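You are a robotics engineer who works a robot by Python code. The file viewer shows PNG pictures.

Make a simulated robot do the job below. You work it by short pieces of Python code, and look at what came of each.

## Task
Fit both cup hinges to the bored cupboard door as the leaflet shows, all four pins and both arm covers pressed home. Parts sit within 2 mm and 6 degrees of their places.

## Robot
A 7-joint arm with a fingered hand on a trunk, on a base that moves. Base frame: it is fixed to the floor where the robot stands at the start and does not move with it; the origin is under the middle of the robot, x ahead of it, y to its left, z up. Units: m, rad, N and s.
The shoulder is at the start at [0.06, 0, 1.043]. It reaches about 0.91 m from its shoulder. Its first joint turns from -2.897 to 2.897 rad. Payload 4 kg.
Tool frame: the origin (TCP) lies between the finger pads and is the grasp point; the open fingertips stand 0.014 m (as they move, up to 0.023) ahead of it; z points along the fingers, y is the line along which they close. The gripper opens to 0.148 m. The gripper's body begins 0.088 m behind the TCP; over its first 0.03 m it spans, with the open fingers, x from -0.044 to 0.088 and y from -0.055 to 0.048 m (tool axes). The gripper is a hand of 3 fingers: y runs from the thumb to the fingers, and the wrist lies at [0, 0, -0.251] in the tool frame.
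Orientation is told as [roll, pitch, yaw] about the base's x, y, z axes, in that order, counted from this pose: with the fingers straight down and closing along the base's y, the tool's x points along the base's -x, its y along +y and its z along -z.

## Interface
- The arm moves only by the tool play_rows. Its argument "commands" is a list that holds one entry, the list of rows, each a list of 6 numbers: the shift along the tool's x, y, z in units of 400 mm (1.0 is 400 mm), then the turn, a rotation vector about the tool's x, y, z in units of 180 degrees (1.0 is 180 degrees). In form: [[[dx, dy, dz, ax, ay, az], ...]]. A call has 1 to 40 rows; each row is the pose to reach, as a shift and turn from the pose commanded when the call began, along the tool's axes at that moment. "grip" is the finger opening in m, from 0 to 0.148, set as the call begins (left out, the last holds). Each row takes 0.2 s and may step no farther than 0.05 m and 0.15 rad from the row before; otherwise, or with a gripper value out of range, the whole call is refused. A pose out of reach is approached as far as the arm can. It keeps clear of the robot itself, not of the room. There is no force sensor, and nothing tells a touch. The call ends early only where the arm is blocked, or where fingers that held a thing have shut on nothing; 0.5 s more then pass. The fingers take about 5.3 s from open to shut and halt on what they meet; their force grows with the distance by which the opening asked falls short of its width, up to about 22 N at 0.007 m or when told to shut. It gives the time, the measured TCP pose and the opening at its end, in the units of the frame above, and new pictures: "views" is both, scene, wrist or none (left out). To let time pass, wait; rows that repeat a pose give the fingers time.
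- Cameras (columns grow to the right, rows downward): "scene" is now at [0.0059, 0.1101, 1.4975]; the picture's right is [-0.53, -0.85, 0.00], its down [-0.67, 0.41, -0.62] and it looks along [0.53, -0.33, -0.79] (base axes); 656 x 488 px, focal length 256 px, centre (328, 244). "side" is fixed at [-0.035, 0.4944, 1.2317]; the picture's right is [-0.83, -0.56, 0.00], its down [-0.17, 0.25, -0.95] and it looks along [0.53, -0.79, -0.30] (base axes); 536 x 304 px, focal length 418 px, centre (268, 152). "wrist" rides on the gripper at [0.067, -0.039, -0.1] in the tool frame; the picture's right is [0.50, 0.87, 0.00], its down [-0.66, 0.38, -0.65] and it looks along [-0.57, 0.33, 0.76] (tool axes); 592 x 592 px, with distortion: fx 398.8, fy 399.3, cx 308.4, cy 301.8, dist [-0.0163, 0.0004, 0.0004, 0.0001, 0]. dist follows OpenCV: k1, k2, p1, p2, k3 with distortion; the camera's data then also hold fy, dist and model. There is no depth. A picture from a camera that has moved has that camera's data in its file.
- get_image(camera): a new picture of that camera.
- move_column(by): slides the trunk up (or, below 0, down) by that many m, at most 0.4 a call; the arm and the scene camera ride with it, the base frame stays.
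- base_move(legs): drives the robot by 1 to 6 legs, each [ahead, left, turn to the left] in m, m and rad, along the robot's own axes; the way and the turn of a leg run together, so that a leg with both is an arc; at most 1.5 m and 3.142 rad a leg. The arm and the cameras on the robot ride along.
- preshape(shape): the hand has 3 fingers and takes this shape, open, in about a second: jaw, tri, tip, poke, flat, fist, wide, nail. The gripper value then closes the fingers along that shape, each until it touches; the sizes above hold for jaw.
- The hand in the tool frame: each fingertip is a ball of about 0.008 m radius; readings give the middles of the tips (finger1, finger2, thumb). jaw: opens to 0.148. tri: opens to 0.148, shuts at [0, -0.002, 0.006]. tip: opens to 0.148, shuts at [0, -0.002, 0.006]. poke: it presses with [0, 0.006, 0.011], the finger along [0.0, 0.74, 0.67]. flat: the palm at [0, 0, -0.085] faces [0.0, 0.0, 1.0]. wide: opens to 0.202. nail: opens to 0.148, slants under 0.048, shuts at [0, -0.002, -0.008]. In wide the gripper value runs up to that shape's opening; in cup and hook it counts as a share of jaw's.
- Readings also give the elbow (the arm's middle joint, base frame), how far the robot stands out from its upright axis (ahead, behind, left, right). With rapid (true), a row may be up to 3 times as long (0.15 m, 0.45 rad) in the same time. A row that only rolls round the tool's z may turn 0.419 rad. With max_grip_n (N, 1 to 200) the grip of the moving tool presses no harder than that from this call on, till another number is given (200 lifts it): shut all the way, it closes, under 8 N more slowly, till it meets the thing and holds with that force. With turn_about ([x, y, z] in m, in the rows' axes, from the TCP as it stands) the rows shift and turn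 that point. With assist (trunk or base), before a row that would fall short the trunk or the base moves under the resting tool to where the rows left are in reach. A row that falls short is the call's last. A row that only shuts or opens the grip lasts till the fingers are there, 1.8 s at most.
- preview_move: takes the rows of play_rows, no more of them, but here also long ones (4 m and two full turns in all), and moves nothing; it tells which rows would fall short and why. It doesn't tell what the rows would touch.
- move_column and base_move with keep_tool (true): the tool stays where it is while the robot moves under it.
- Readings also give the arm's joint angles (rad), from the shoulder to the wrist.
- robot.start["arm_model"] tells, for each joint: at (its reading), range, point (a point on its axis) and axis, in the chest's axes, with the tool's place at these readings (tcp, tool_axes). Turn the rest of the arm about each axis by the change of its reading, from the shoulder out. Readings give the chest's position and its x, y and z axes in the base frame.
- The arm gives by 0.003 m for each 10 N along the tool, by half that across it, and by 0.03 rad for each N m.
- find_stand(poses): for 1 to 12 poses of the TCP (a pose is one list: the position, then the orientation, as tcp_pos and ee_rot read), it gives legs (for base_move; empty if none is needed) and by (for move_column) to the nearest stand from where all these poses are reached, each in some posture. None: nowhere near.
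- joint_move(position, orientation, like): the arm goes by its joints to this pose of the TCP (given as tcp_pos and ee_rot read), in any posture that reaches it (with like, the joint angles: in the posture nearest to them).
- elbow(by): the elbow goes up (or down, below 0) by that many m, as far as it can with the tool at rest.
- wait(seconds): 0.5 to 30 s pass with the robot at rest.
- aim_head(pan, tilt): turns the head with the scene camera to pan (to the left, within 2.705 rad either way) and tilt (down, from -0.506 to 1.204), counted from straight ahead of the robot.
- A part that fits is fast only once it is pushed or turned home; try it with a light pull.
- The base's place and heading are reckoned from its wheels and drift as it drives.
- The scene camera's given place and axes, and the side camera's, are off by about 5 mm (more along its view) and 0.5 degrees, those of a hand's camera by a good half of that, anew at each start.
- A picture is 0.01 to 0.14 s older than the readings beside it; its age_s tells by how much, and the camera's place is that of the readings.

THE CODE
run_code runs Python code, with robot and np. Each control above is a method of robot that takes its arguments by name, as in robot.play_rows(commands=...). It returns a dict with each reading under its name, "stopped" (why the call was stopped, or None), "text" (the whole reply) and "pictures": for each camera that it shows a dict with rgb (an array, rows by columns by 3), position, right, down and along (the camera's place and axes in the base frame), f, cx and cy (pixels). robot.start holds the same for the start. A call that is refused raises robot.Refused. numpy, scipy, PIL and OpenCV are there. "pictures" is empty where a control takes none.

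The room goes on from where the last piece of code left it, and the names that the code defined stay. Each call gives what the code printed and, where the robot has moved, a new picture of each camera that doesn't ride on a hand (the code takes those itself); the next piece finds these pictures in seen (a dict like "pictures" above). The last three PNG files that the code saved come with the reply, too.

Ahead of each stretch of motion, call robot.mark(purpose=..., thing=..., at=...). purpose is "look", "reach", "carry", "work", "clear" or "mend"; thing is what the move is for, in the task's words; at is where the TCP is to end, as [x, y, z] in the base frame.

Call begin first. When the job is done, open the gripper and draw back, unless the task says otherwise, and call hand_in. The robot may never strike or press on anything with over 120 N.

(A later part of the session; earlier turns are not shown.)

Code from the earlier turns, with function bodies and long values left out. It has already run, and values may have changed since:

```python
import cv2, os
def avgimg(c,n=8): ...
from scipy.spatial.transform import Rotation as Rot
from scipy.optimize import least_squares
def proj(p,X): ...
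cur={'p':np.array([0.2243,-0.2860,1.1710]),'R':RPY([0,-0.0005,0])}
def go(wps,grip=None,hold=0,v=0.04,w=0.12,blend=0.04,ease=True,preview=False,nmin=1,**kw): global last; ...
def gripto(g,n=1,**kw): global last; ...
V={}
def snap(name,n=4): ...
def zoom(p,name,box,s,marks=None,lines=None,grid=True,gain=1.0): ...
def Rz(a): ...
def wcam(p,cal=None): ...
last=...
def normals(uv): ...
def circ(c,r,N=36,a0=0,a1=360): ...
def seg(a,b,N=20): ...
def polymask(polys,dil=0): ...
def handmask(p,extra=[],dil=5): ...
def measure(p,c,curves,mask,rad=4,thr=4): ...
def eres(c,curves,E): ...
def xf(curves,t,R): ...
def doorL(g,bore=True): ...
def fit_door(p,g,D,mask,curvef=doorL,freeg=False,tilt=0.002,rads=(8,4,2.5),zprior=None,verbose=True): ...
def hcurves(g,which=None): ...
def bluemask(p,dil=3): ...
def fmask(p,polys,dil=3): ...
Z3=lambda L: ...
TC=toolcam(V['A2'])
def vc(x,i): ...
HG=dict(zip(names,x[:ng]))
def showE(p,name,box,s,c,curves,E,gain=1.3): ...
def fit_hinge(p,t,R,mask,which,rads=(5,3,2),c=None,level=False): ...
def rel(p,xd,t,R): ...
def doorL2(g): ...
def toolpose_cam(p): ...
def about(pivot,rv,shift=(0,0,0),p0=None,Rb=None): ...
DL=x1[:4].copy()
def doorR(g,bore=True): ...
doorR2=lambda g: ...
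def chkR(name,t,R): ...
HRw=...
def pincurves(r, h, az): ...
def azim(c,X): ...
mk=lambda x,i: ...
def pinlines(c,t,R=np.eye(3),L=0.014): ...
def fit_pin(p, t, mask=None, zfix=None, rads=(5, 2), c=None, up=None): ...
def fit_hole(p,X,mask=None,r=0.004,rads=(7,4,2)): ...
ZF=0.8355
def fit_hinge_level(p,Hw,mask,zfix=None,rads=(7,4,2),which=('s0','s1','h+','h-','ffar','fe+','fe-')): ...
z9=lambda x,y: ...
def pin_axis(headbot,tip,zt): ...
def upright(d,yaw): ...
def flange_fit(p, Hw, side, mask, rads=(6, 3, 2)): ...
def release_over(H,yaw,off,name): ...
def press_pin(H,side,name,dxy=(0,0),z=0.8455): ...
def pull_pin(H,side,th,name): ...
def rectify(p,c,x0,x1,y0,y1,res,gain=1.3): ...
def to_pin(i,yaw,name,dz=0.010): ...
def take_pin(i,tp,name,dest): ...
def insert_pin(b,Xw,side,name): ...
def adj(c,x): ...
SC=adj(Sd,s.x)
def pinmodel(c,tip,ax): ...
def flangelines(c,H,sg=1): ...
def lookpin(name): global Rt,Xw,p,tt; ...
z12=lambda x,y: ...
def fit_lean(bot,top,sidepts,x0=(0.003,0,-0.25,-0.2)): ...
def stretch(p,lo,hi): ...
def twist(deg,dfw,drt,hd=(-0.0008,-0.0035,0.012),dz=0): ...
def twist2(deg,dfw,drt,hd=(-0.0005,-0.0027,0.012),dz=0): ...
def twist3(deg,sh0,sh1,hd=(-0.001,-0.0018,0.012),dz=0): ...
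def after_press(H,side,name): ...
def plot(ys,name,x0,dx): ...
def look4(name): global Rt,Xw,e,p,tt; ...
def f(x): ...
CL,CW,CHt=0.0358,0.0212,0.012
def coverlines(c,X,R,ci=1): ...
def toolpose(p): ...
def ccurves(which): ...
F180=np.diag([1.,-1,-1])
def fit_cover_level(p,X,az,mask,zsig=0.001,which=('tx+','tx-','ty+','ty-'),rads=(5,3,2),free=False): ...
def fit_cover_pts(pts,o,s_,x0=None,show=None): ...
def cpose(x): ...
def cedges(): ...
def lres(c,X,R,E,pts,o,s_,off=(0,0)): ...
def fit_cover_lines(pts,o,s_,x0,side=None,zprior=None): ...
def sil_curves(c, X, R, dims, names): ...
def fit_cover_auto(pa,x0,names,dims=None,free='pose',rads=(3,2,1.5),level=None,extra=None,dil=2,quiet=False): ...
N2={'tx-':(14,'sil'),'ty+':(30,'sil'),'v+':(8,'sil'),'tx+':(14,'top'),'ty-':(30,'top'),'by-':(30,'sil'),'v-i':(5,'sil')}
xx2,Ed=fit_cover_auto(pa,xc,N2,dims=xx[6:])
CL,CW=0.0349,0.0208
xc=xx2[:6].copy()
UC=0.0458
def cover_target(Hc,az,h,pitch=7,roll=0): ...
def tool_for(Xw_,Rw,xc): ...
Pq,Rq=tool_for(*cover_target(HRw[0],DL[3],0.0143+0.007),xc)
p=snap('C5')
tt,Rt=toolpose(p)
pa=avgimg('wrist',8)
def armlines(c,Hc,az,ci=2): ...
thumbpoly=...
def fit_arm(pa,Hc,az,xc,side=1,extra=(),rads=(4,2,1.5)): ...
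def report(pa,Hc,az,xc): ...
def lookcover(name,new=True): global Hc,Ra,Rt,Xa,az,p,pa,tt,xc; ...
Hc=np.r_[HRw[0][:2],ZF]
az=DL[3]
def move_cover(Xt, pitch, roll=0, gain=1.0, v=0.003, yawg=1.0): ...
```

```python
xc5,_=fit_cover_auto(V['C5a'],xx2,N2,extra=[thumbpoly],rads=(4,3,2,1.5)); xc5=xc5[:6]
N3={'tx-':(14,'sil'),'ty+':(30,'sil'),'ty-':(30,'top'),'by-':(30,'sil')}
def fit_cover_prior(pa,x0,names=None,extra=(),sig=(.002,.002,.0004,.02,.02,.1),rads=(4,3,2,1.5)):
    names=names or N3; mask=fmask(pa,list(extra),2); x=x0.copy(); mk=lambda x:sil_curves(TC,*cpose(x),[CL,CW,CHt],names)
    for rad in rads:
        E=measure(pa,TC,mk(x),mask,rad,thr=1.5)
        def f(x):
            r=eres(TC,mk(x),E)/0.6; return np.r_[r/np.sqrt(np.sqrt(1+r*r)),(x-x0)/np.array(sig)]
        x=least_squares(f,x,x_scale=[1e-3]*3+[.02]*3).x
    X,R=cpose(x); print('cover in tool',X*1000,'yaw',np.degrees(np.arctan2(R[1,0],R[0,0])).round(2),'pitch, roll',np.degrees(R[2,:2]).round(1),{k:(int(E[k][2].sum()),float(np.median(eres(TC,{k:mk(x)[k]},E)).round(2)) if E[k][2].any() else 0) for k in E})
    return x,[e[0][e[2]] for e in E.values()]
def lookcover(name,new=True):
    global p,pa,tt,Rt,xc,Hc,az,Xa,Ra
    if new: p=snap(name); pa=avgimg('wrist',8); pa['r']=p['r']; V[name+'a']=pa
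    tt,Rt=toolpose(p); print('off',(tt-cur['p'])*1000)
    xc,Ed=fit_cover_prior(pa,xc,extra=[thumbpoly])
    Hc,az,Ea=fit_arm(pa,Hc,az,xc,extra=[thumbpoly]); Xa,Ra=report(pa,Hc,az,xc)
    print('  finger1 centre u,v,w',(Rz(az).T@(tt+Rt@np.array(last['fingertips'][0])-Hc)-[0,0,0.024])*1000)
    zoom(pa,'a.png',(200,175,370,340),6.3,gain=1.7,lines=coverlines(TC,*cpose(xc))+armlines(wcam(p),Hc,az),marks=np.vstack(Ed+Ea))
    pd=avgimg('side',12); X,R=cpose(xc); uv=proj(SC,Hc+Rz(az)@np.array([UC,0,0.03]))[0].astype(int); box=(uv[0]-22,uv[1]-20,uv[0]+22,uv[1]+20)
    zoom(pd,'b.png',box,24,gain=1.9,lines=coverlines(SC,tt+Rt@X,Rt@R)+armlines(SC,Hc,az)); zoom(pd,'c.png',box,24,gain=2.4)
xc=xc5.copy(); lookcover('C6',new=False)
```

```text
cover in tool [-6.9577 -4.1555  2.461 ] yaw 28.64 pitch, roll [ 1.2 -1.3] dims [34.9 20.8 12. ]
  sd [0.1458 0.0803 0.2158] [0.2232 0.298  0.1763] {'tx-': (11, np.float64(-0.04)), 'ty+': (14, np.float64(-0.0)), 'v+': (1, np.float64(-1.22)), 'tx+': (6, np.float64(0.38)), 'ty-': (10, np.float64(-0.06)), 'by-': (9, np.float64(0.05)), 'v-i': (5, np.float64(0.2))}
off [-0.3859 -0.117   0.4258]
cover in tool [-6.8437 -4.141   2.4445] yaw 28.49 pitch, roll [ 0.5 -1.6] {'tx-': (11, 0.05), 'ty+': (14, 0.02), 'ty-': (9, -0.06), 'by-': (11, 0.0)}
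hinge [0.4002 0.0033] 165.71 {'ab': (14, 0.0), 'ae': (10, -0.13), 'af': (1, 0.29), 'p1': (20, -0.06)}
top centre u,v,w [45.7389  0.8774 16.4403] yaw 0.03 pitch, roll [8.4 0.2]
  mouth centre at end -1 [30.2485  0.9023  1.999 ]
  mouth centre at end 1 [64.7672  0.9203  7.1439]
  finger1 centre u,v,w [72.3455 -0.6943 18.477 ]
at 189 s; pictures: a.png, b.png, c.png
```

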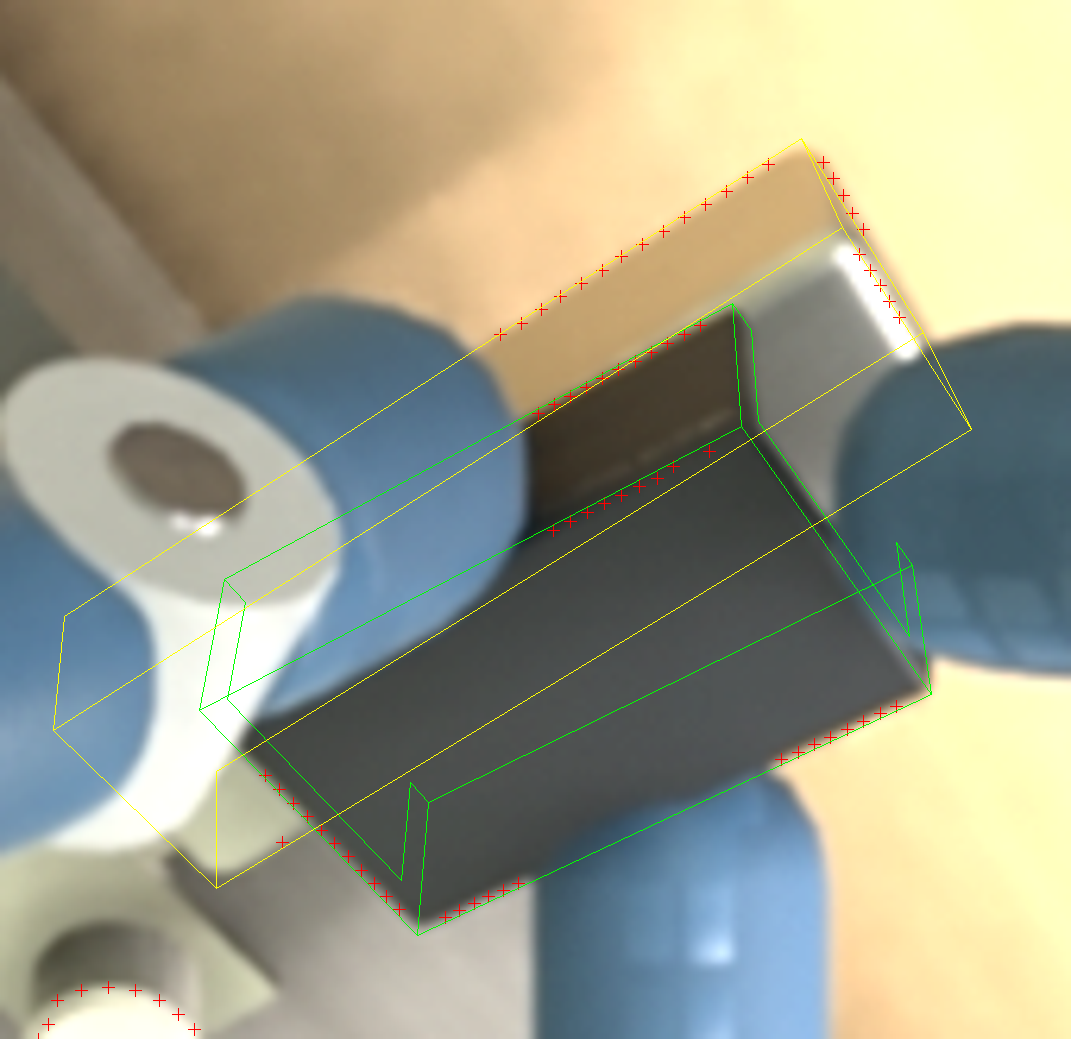

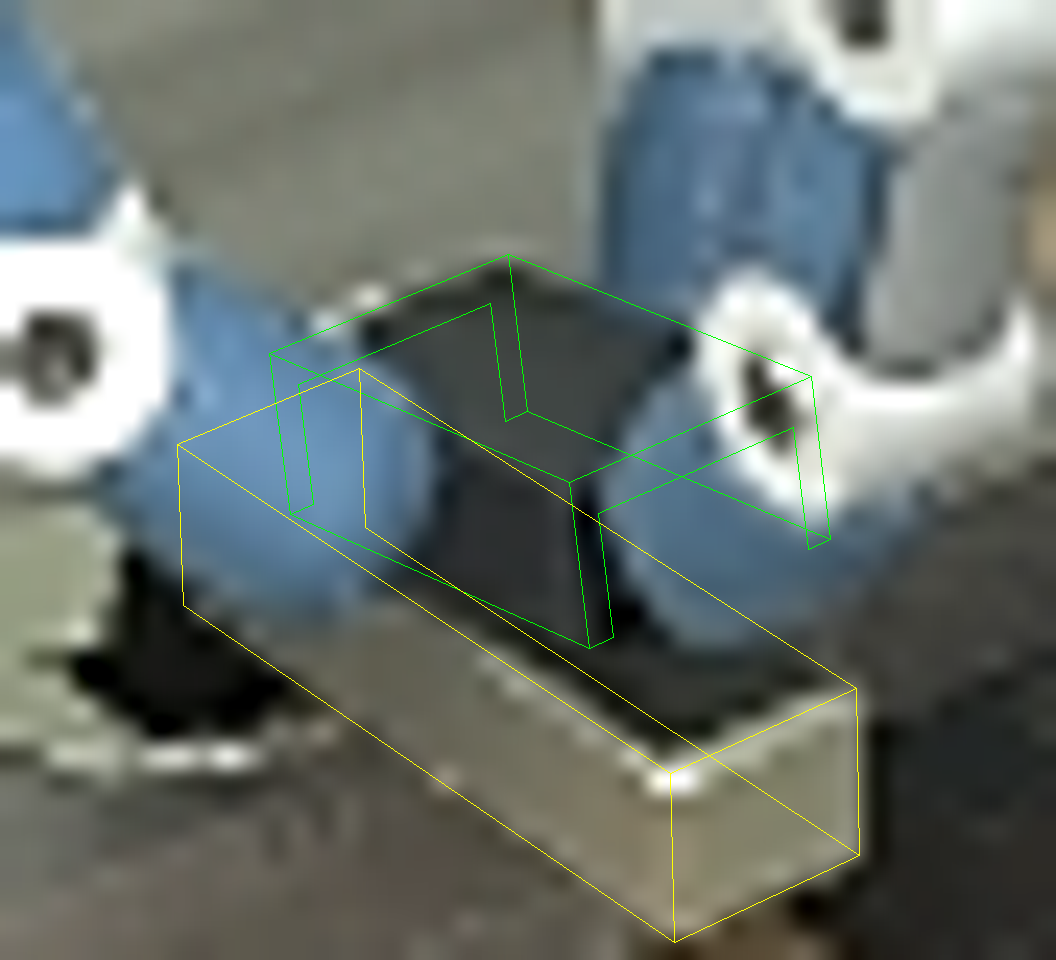

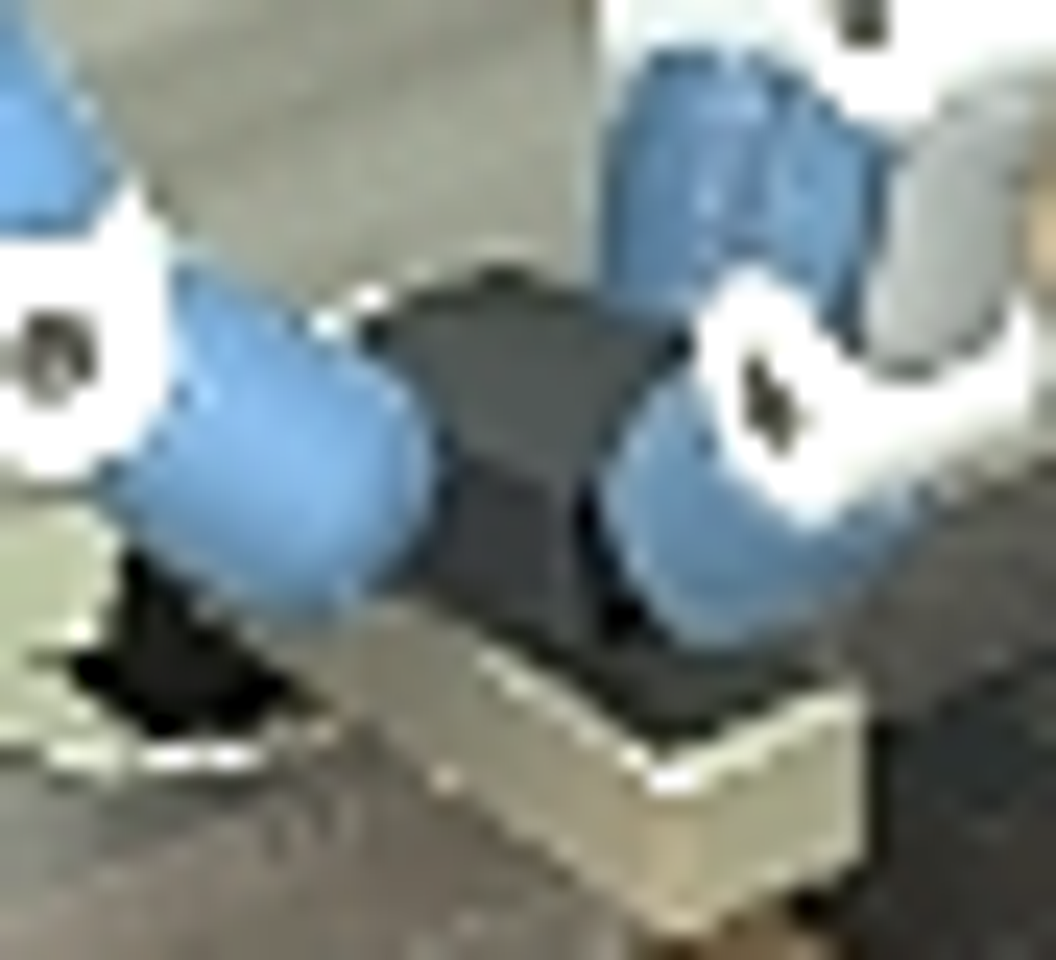

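```python
def nudge(du,dv,dw,v=0.002):
    go([(cur['p']+Rz(az)@np.array([du,dv,dw])/1000,cur['R'])],v=v,ease=False)
nudge(-0.2,-0.7,-1.3)
lookcover('C7')
```

```text
t 189.4 tcp [0.3471, 0.0152, 0.8785] rot [ 5.56  7.1  14.32] open 0.0282 stopped None
  cmd [0.3492 0.0167 0.8779] tips [[0.0148, 0.0089, 0.0056], [-0.0166, 0.0092, 0.0052], [-0.0005, -0.02, 0.005]] q [0.934, 0.829, 1.119, 2.292, -0.946, 0.848, -0.948] chest [-0.0155, -0.0012, 1.1243]
off [-1.2096 -0.1452 -0.31  ]
cover in tool [-6.3573 -4.7816  2.1933] yaw 25.42 pitch, roll [-0.1 -0.4] {'tx-': (11, 0.01), 'ty+': (15, 0.09), 'ty-': (10, -0.15), 'by-': (11, -0.04)}
hinge [0.3997 0.0028] 165.48 {'ab': (14, 0.02), 'ae': (10, 0.04), 'af': (2, 0.34), 'p1': (20, 0.13)}
top centre u,v,w [46.1071  0.7377 14.6564] yaw 3.34 pitch, roll [ 8.9 -1.4]
  mouth centre at end -1 [30.777  -0.4626  0.0945]
  mouth centre at end 1 [65.1945  1.5471  5.5175]
  finger1 centre u,v,w [71.4535 -1.1761 15.2226]
at 189 s; pictures: scene, side, a.png, b.png, c.png
```

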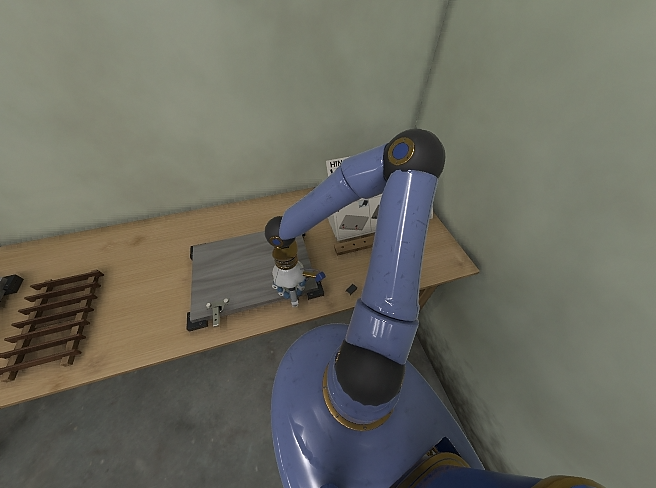

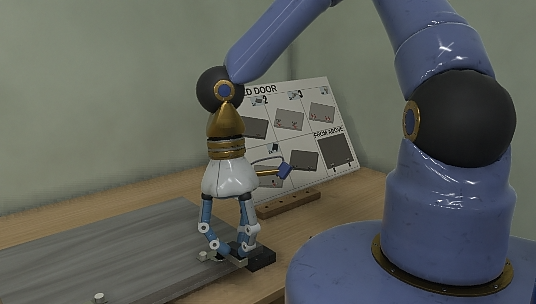

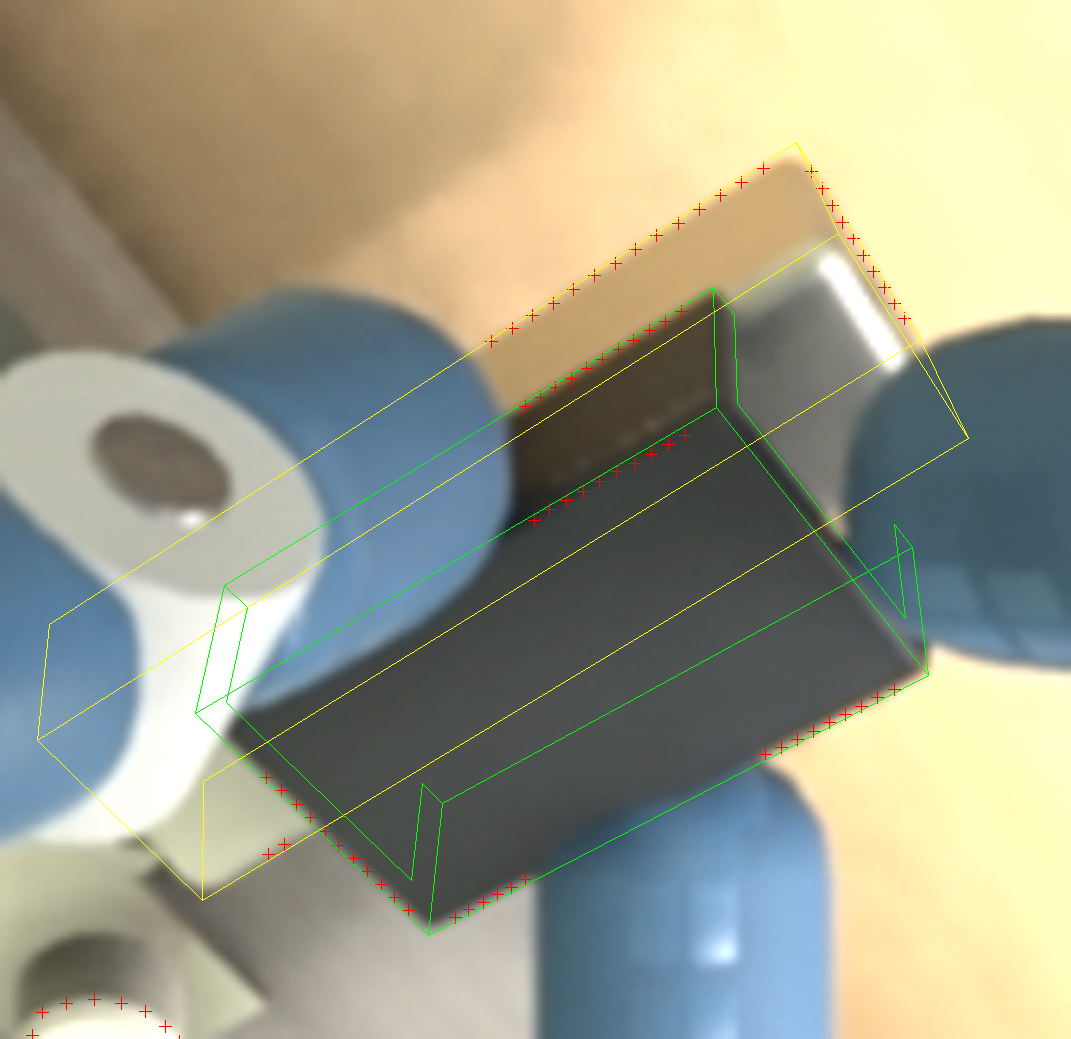

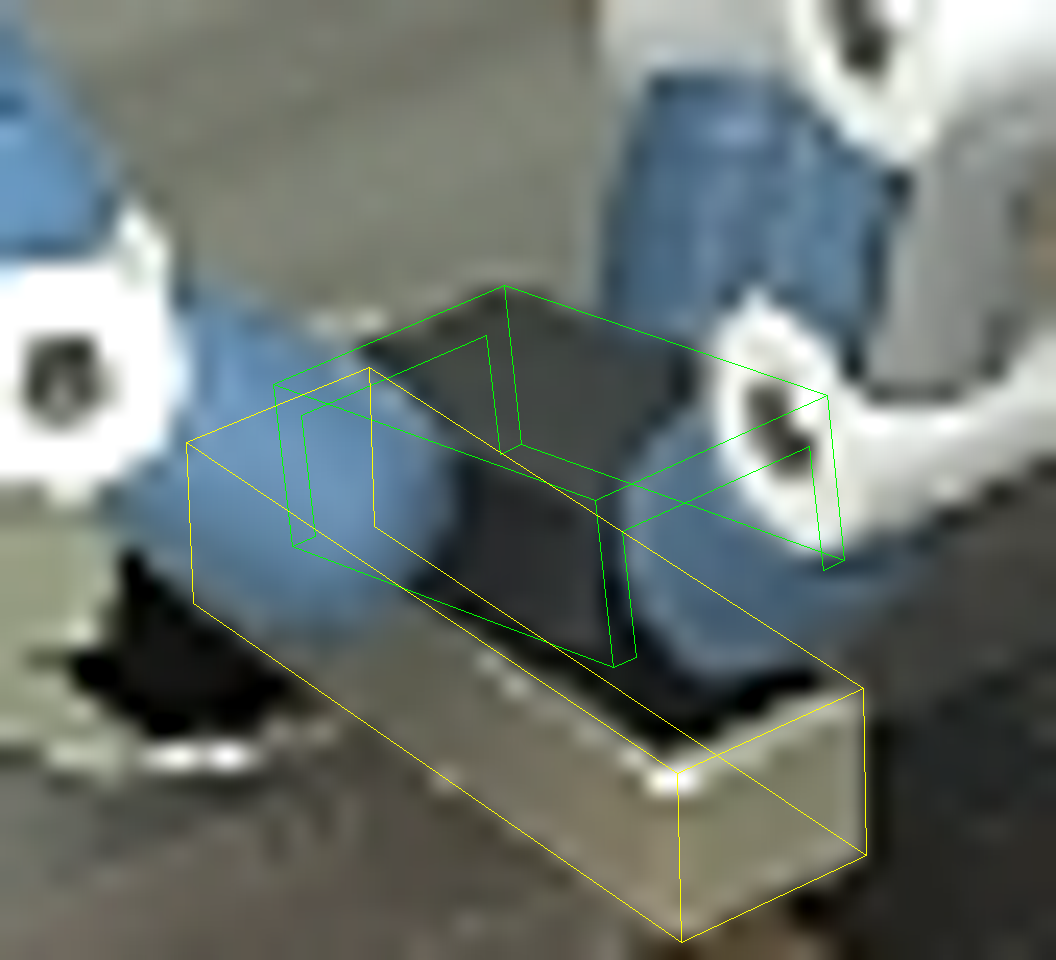

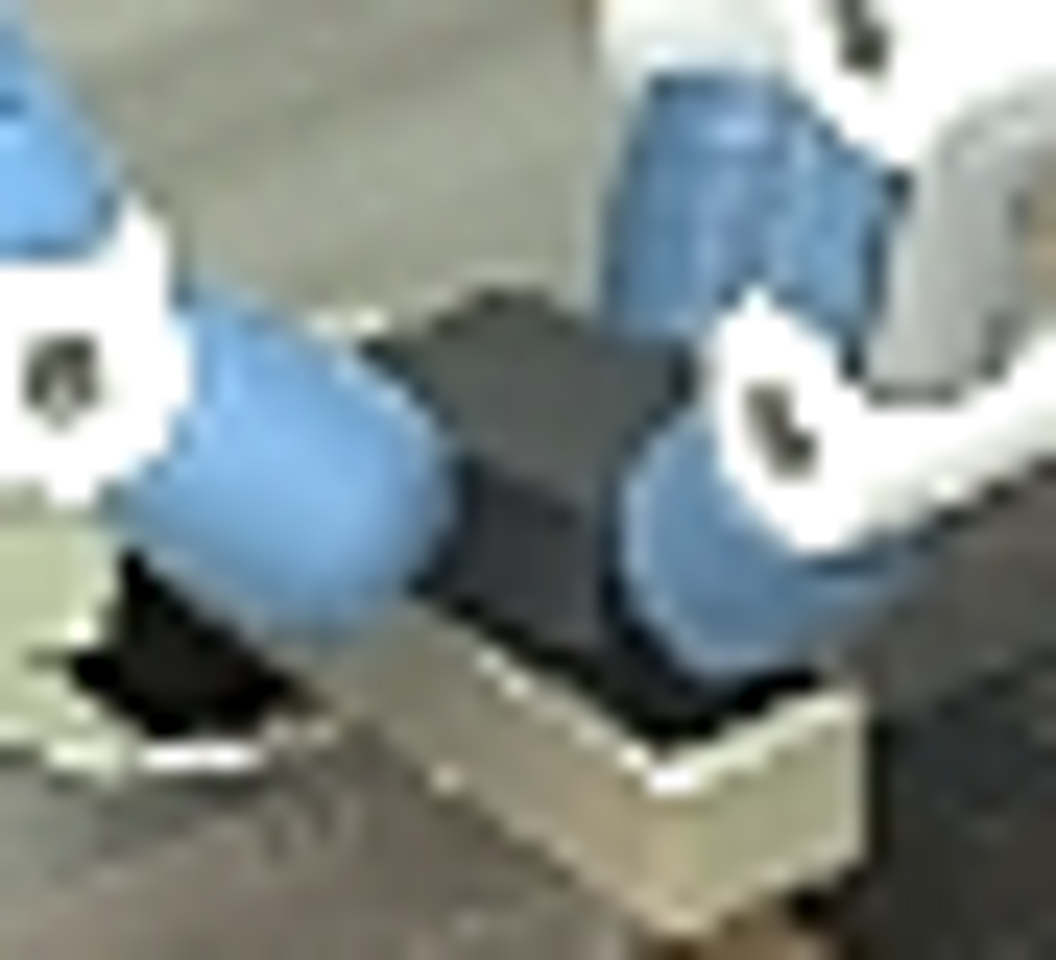

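```python
def cover_wp(Xt,pitch,roll=0):
    Rw=Rz(az)@Rot.from_euler('yx',[-pitch,roll],degrees=True).as_matrix(); Xw_=Hc+Rz(az)@(np.array(Xt)/1000+[0,0,0.024])
    Pq,Rq=tool_for(Xw_,Rw,xc); return (cur['p']+(Pq-tt),Rq@Rt.T@cur['R'])
go([cover_wp([45.6,0.15,14.7],8.9,-0.8),cover_wp([45.5,0.15,12.2],8.9,-0.8)],v=0.0013,w=0.03,ease=False,blend=0)
lookcover('C8')
```

```text
t 190.7 tcp [0.3501, 0.0174, 0.8747] rot [ 4.98  7.79 11.29] open 0.0281 stopped None
  cmd [0.3501 0.0175 0.8754] tips [[0.0127, 0.0088, 0.0045], [-0.0166, 0.0092, 0.0052], [0.0005, -0.0211, 0.0052]] q [0.916, 0.841, 1.101, 2.281, -0.953, 0.848, -0.888] chest [-0.0155, -0.0012, 1.1248]
off [ 0.0255 -0.1927 -2.0099]
cover in tool [-6.3176 -5.0831  2.0193] yaw 25.7 pitch, roll [-1.3 -0.3] {'tx-': (11, -0.03), 'ty+': (15, 0.01), 'ty-': (9, -0.15), 'by-': (12, -0.03)}
hinge [0.3997 0.0026] 165.42 {'ab': (14, 0.0), 'ae': (10, 0.1), 'af': (2, 0.2), 'p1': (20, -0.14)}
top centre u,v,w [44.2238  0.108  10.6043] yaw 0.0 pitch, roll [10.3 -0.8]
  mouth centre at end -1 [29.2278 -0.0711 -4.3486]
  mouth centre at end 1 [63.5539 -0.0693  1.9545]
  finger1 centre u,v,w [67.4648 -4.215  11.9206]
at 191 s; pictures: scene, side, a.png, b.png, c.png
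```

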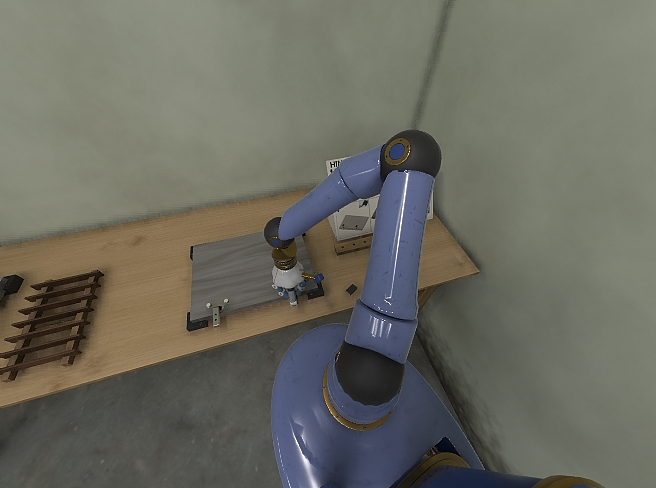

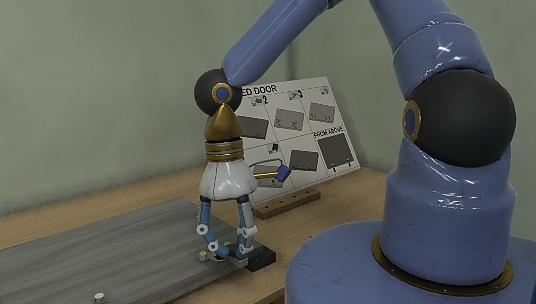

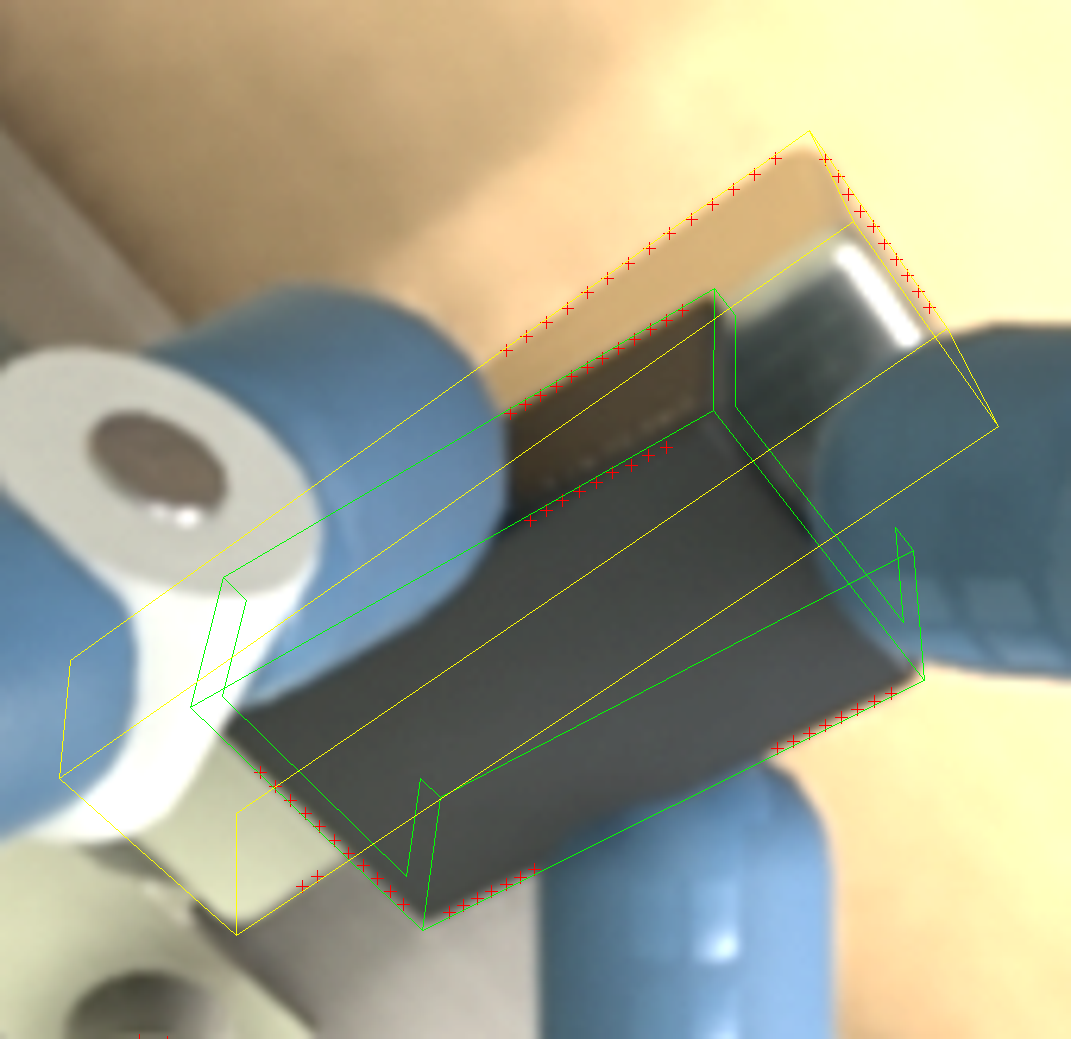

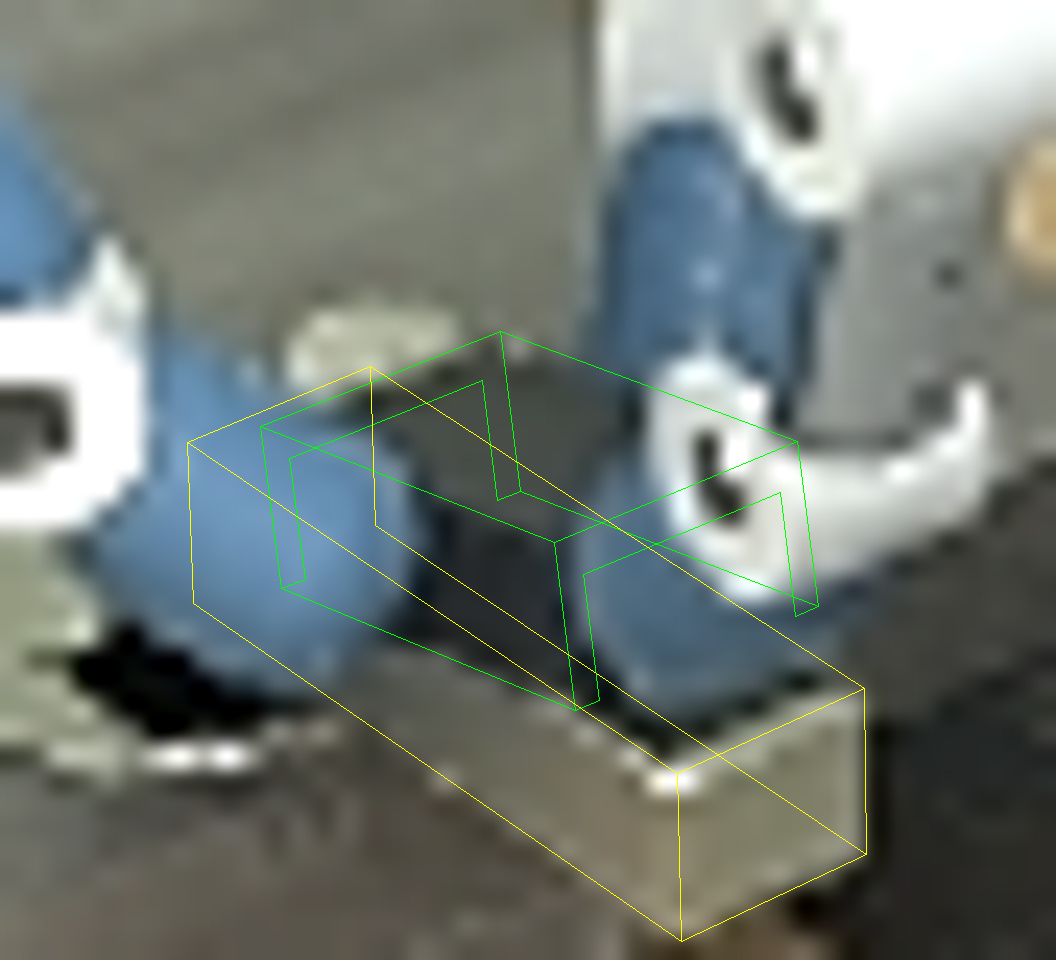

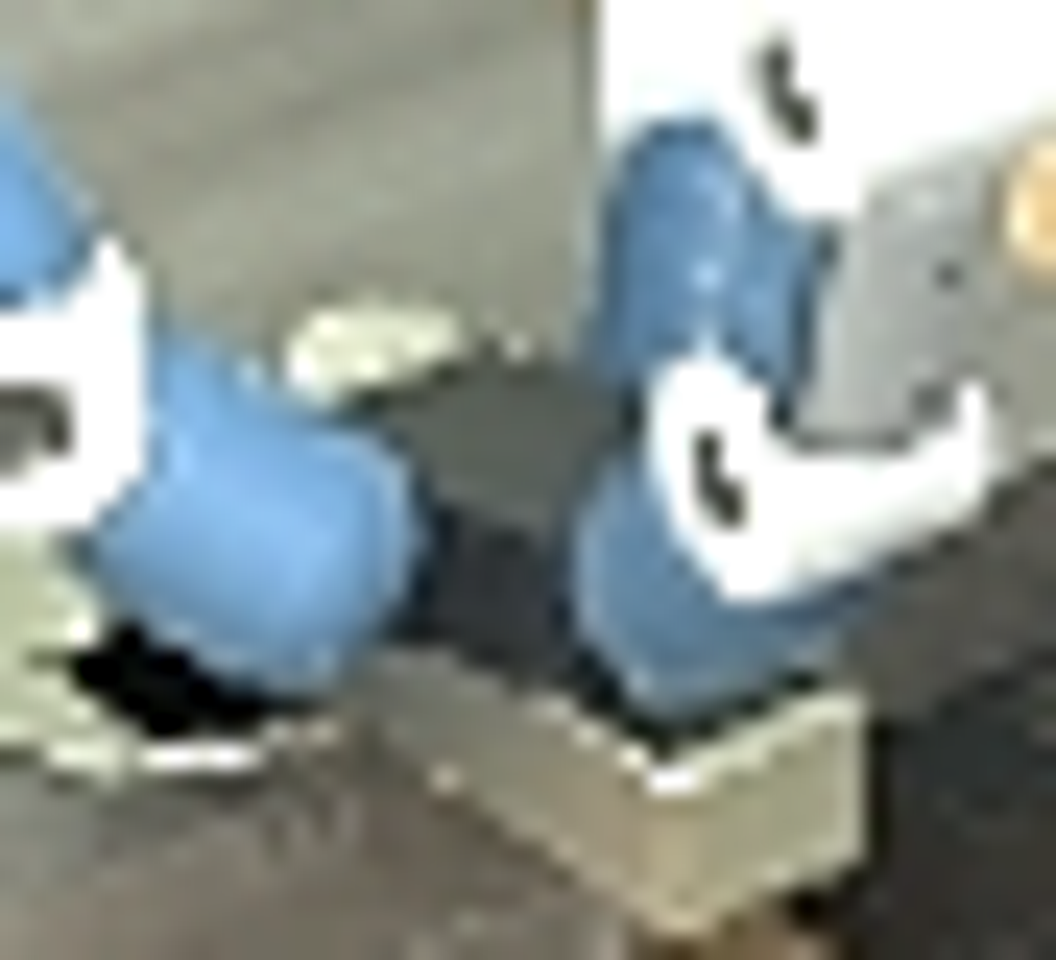

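```python
go([cover_wp([45.3,0.05,8.3],8.5,-0.5)],v=0.0015,w=0.03,ease=False,blend=0)
lookcover('C9')
```

```text
t 191.5 tcp [0.3486, 0.0149, 0.8743] rot [ 3.55  6.3  11.23] open 0.0275 stopped None
  cmd [0.349  0.0178 0.8728] tips [[0.0143, 0.008, 0.0027], [-0.0166, 0.0092, 0.0052], [-0.0001, -0.0206, 0.0055]] q [0.904, 0.812, 1.091, 2.314, -0.99, 0.81, -0.843] chest [-0.0155, -0.0012, 1.1248]
off [-0.7982 -0.7273 -0.7535]
cover in tool [-6.2967 -5.1581  1.9204] yaw 26.51 pitch, roll [-2.5 -0. ] {'tx-': (11, 0.01), 'ty+': (14, 0.04), 'ty-': (10, -0.12), 'by-': (11, 0.01)}
hinge [0.3993 0.0023] 165.76 {'ab': (14, 0.05), 'ae': (10, 0.23), 'af': (3, 0.1), 'p1': (20, -0.1)}
top centre u,v,w [45.594   0.1655  9.6716] yaw -1.18 pitch, roll [ 9.6 -0.4]
  mouth centre at end -1 [30.4041  0.3894 -5.0837]
  mouth centre at end 1 [64.8029 -0.3174  0.7672]
  finger1 centre u,v,w [69.7441 -2.9257 11.9487]
at 192 s; pictures: scene, side, a.png, b.png, c.png
```

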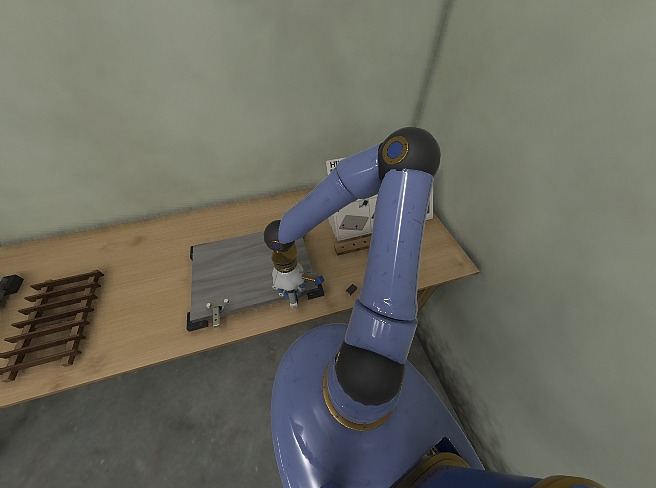

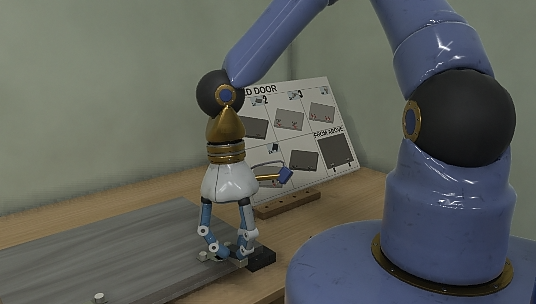

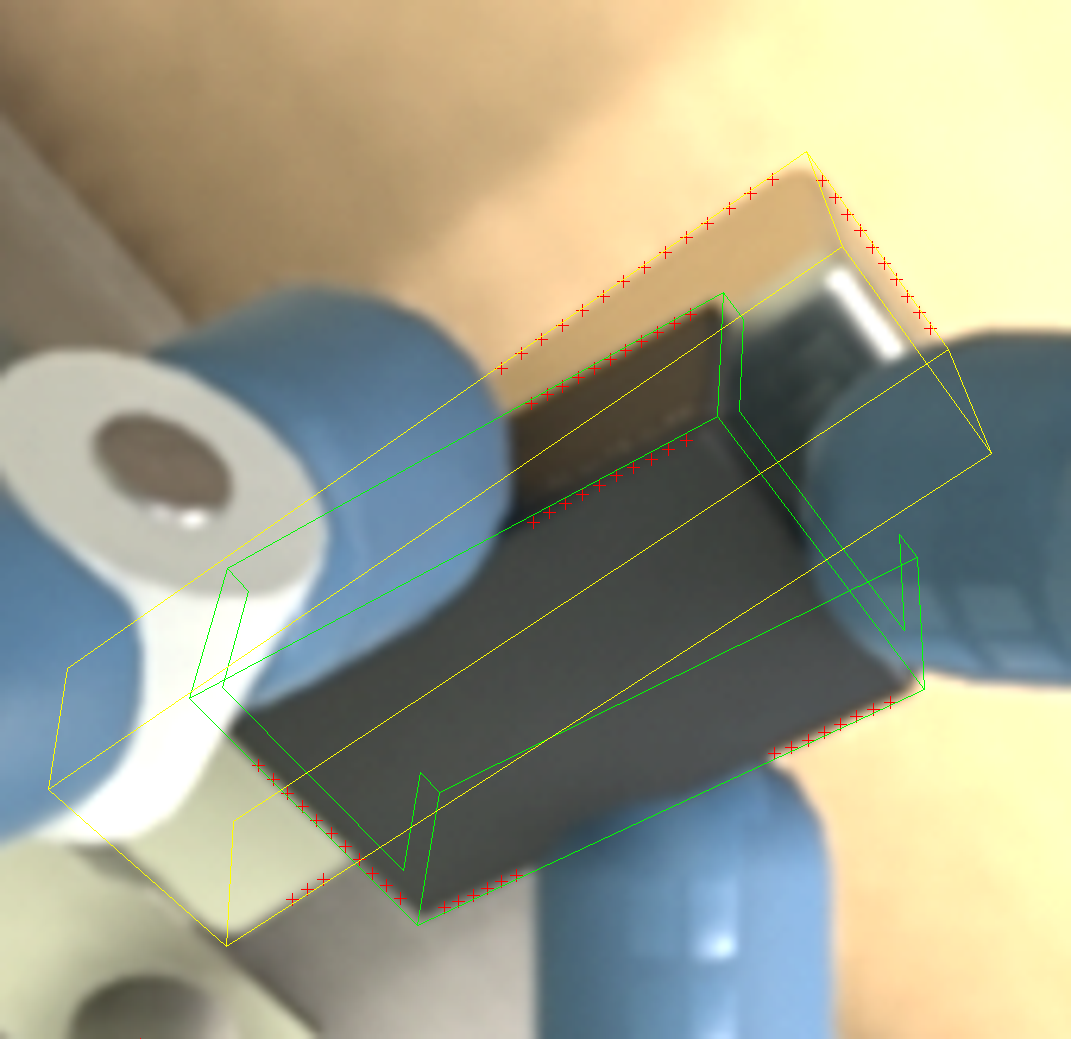

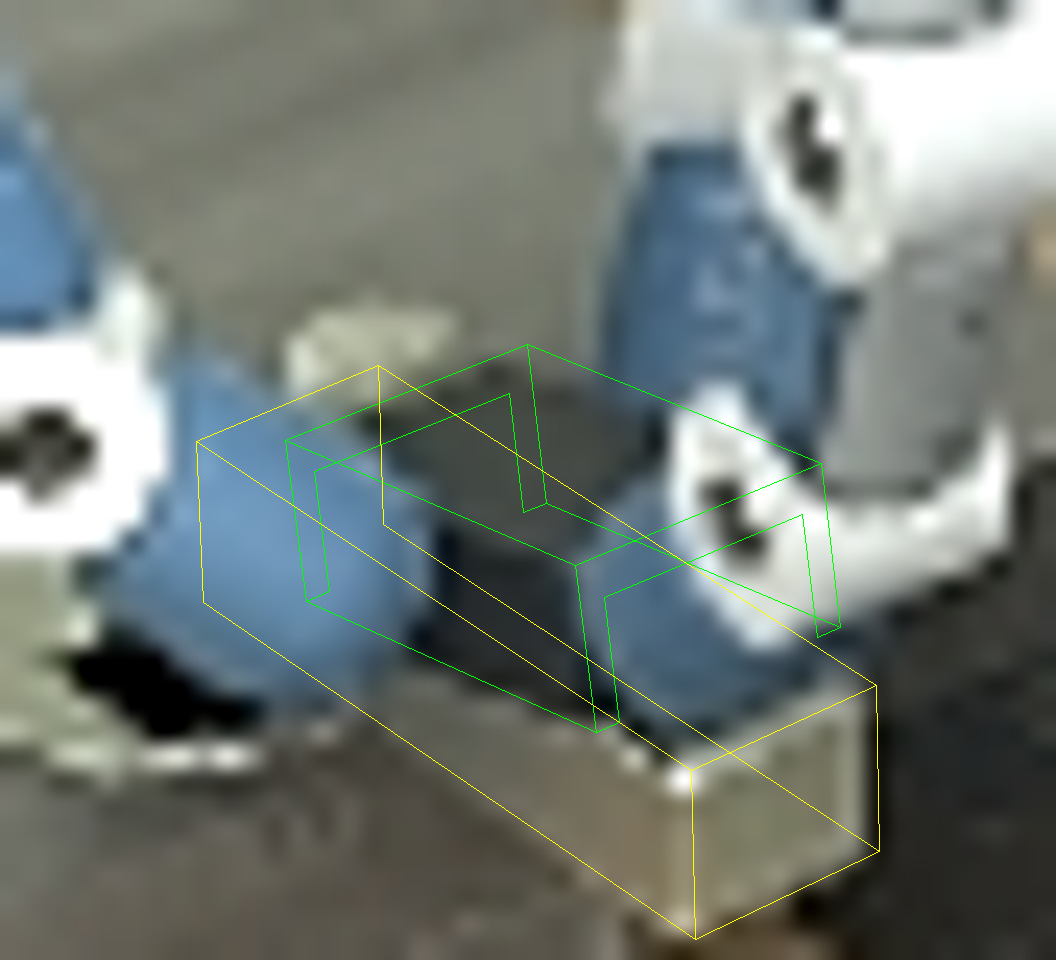

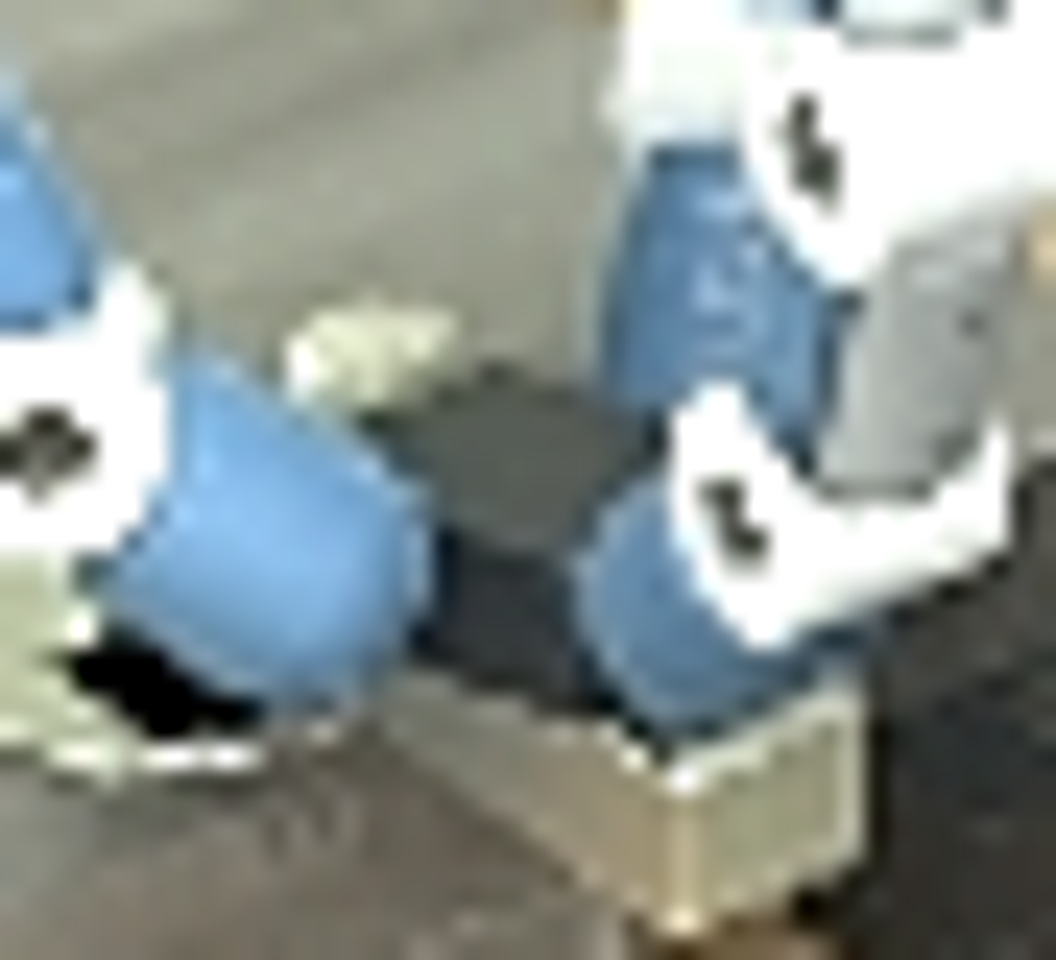

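```python
robot.mark(purpose="clear",thing="let the cover settle on the arm",at=list(map(float,cur['p'])))
gripto(0.040,1)
p=snap('C10'); pa=avgimg('wrist',8); pa['r']=p['r']; V['C10a']=pa; tt,Rt=toolpose(p)
def x_from_world(Xa,pitch=0):
    Rw=Rz(az)@Rot.from_euler('y',-pitch,degrees=True).as_matrix(); Xw_=Hc+Rz(az)@(np.array(Xa)/1000+[0,0,0.024])
    return np.r_[Rt.T@(Xw_-tt),Rot.from_matrix(Rt.T@Rw@F180).as_rotvec()]
x0=x_from_world([46,0,7])
zoom(pa,'a.png',(200,175,370,340),6.3,gain=1.7,lines=coverlines(TC,*cpose(x0))+armlines(wcam(p),Hc,az))
pd=avgimg('side',12); uv=proj(SC,Hc+Rz(az)@np.array([UC,0,0.03]))[0].astype(int); box=(uv[0]-22,uv[1]-20,uv[0]+22,uv[1]+20); zoom(pd,'c.png',box,24,gain=2.0)
```

```text
t 192.8 tcp [0.3488, 0.0147, 0.8743] rot [ 3.55  6.3  11.23] open 0.0408 stopped None
  cmd [0.349  0.0178 0.8728] tips [[0.0231, 0.0141, 0.0047], [-0.0237, 0.014, 0.0065], [-0.0005, -0.0272, 0.0056]] q [0.904, 0.812, 1.091, 2.313, -0.99, 0.812, -0.843] chest [-0.0154, -0.0012, 1.1248]
at 193 s; pictures: scene, side, a.png, c.png
```

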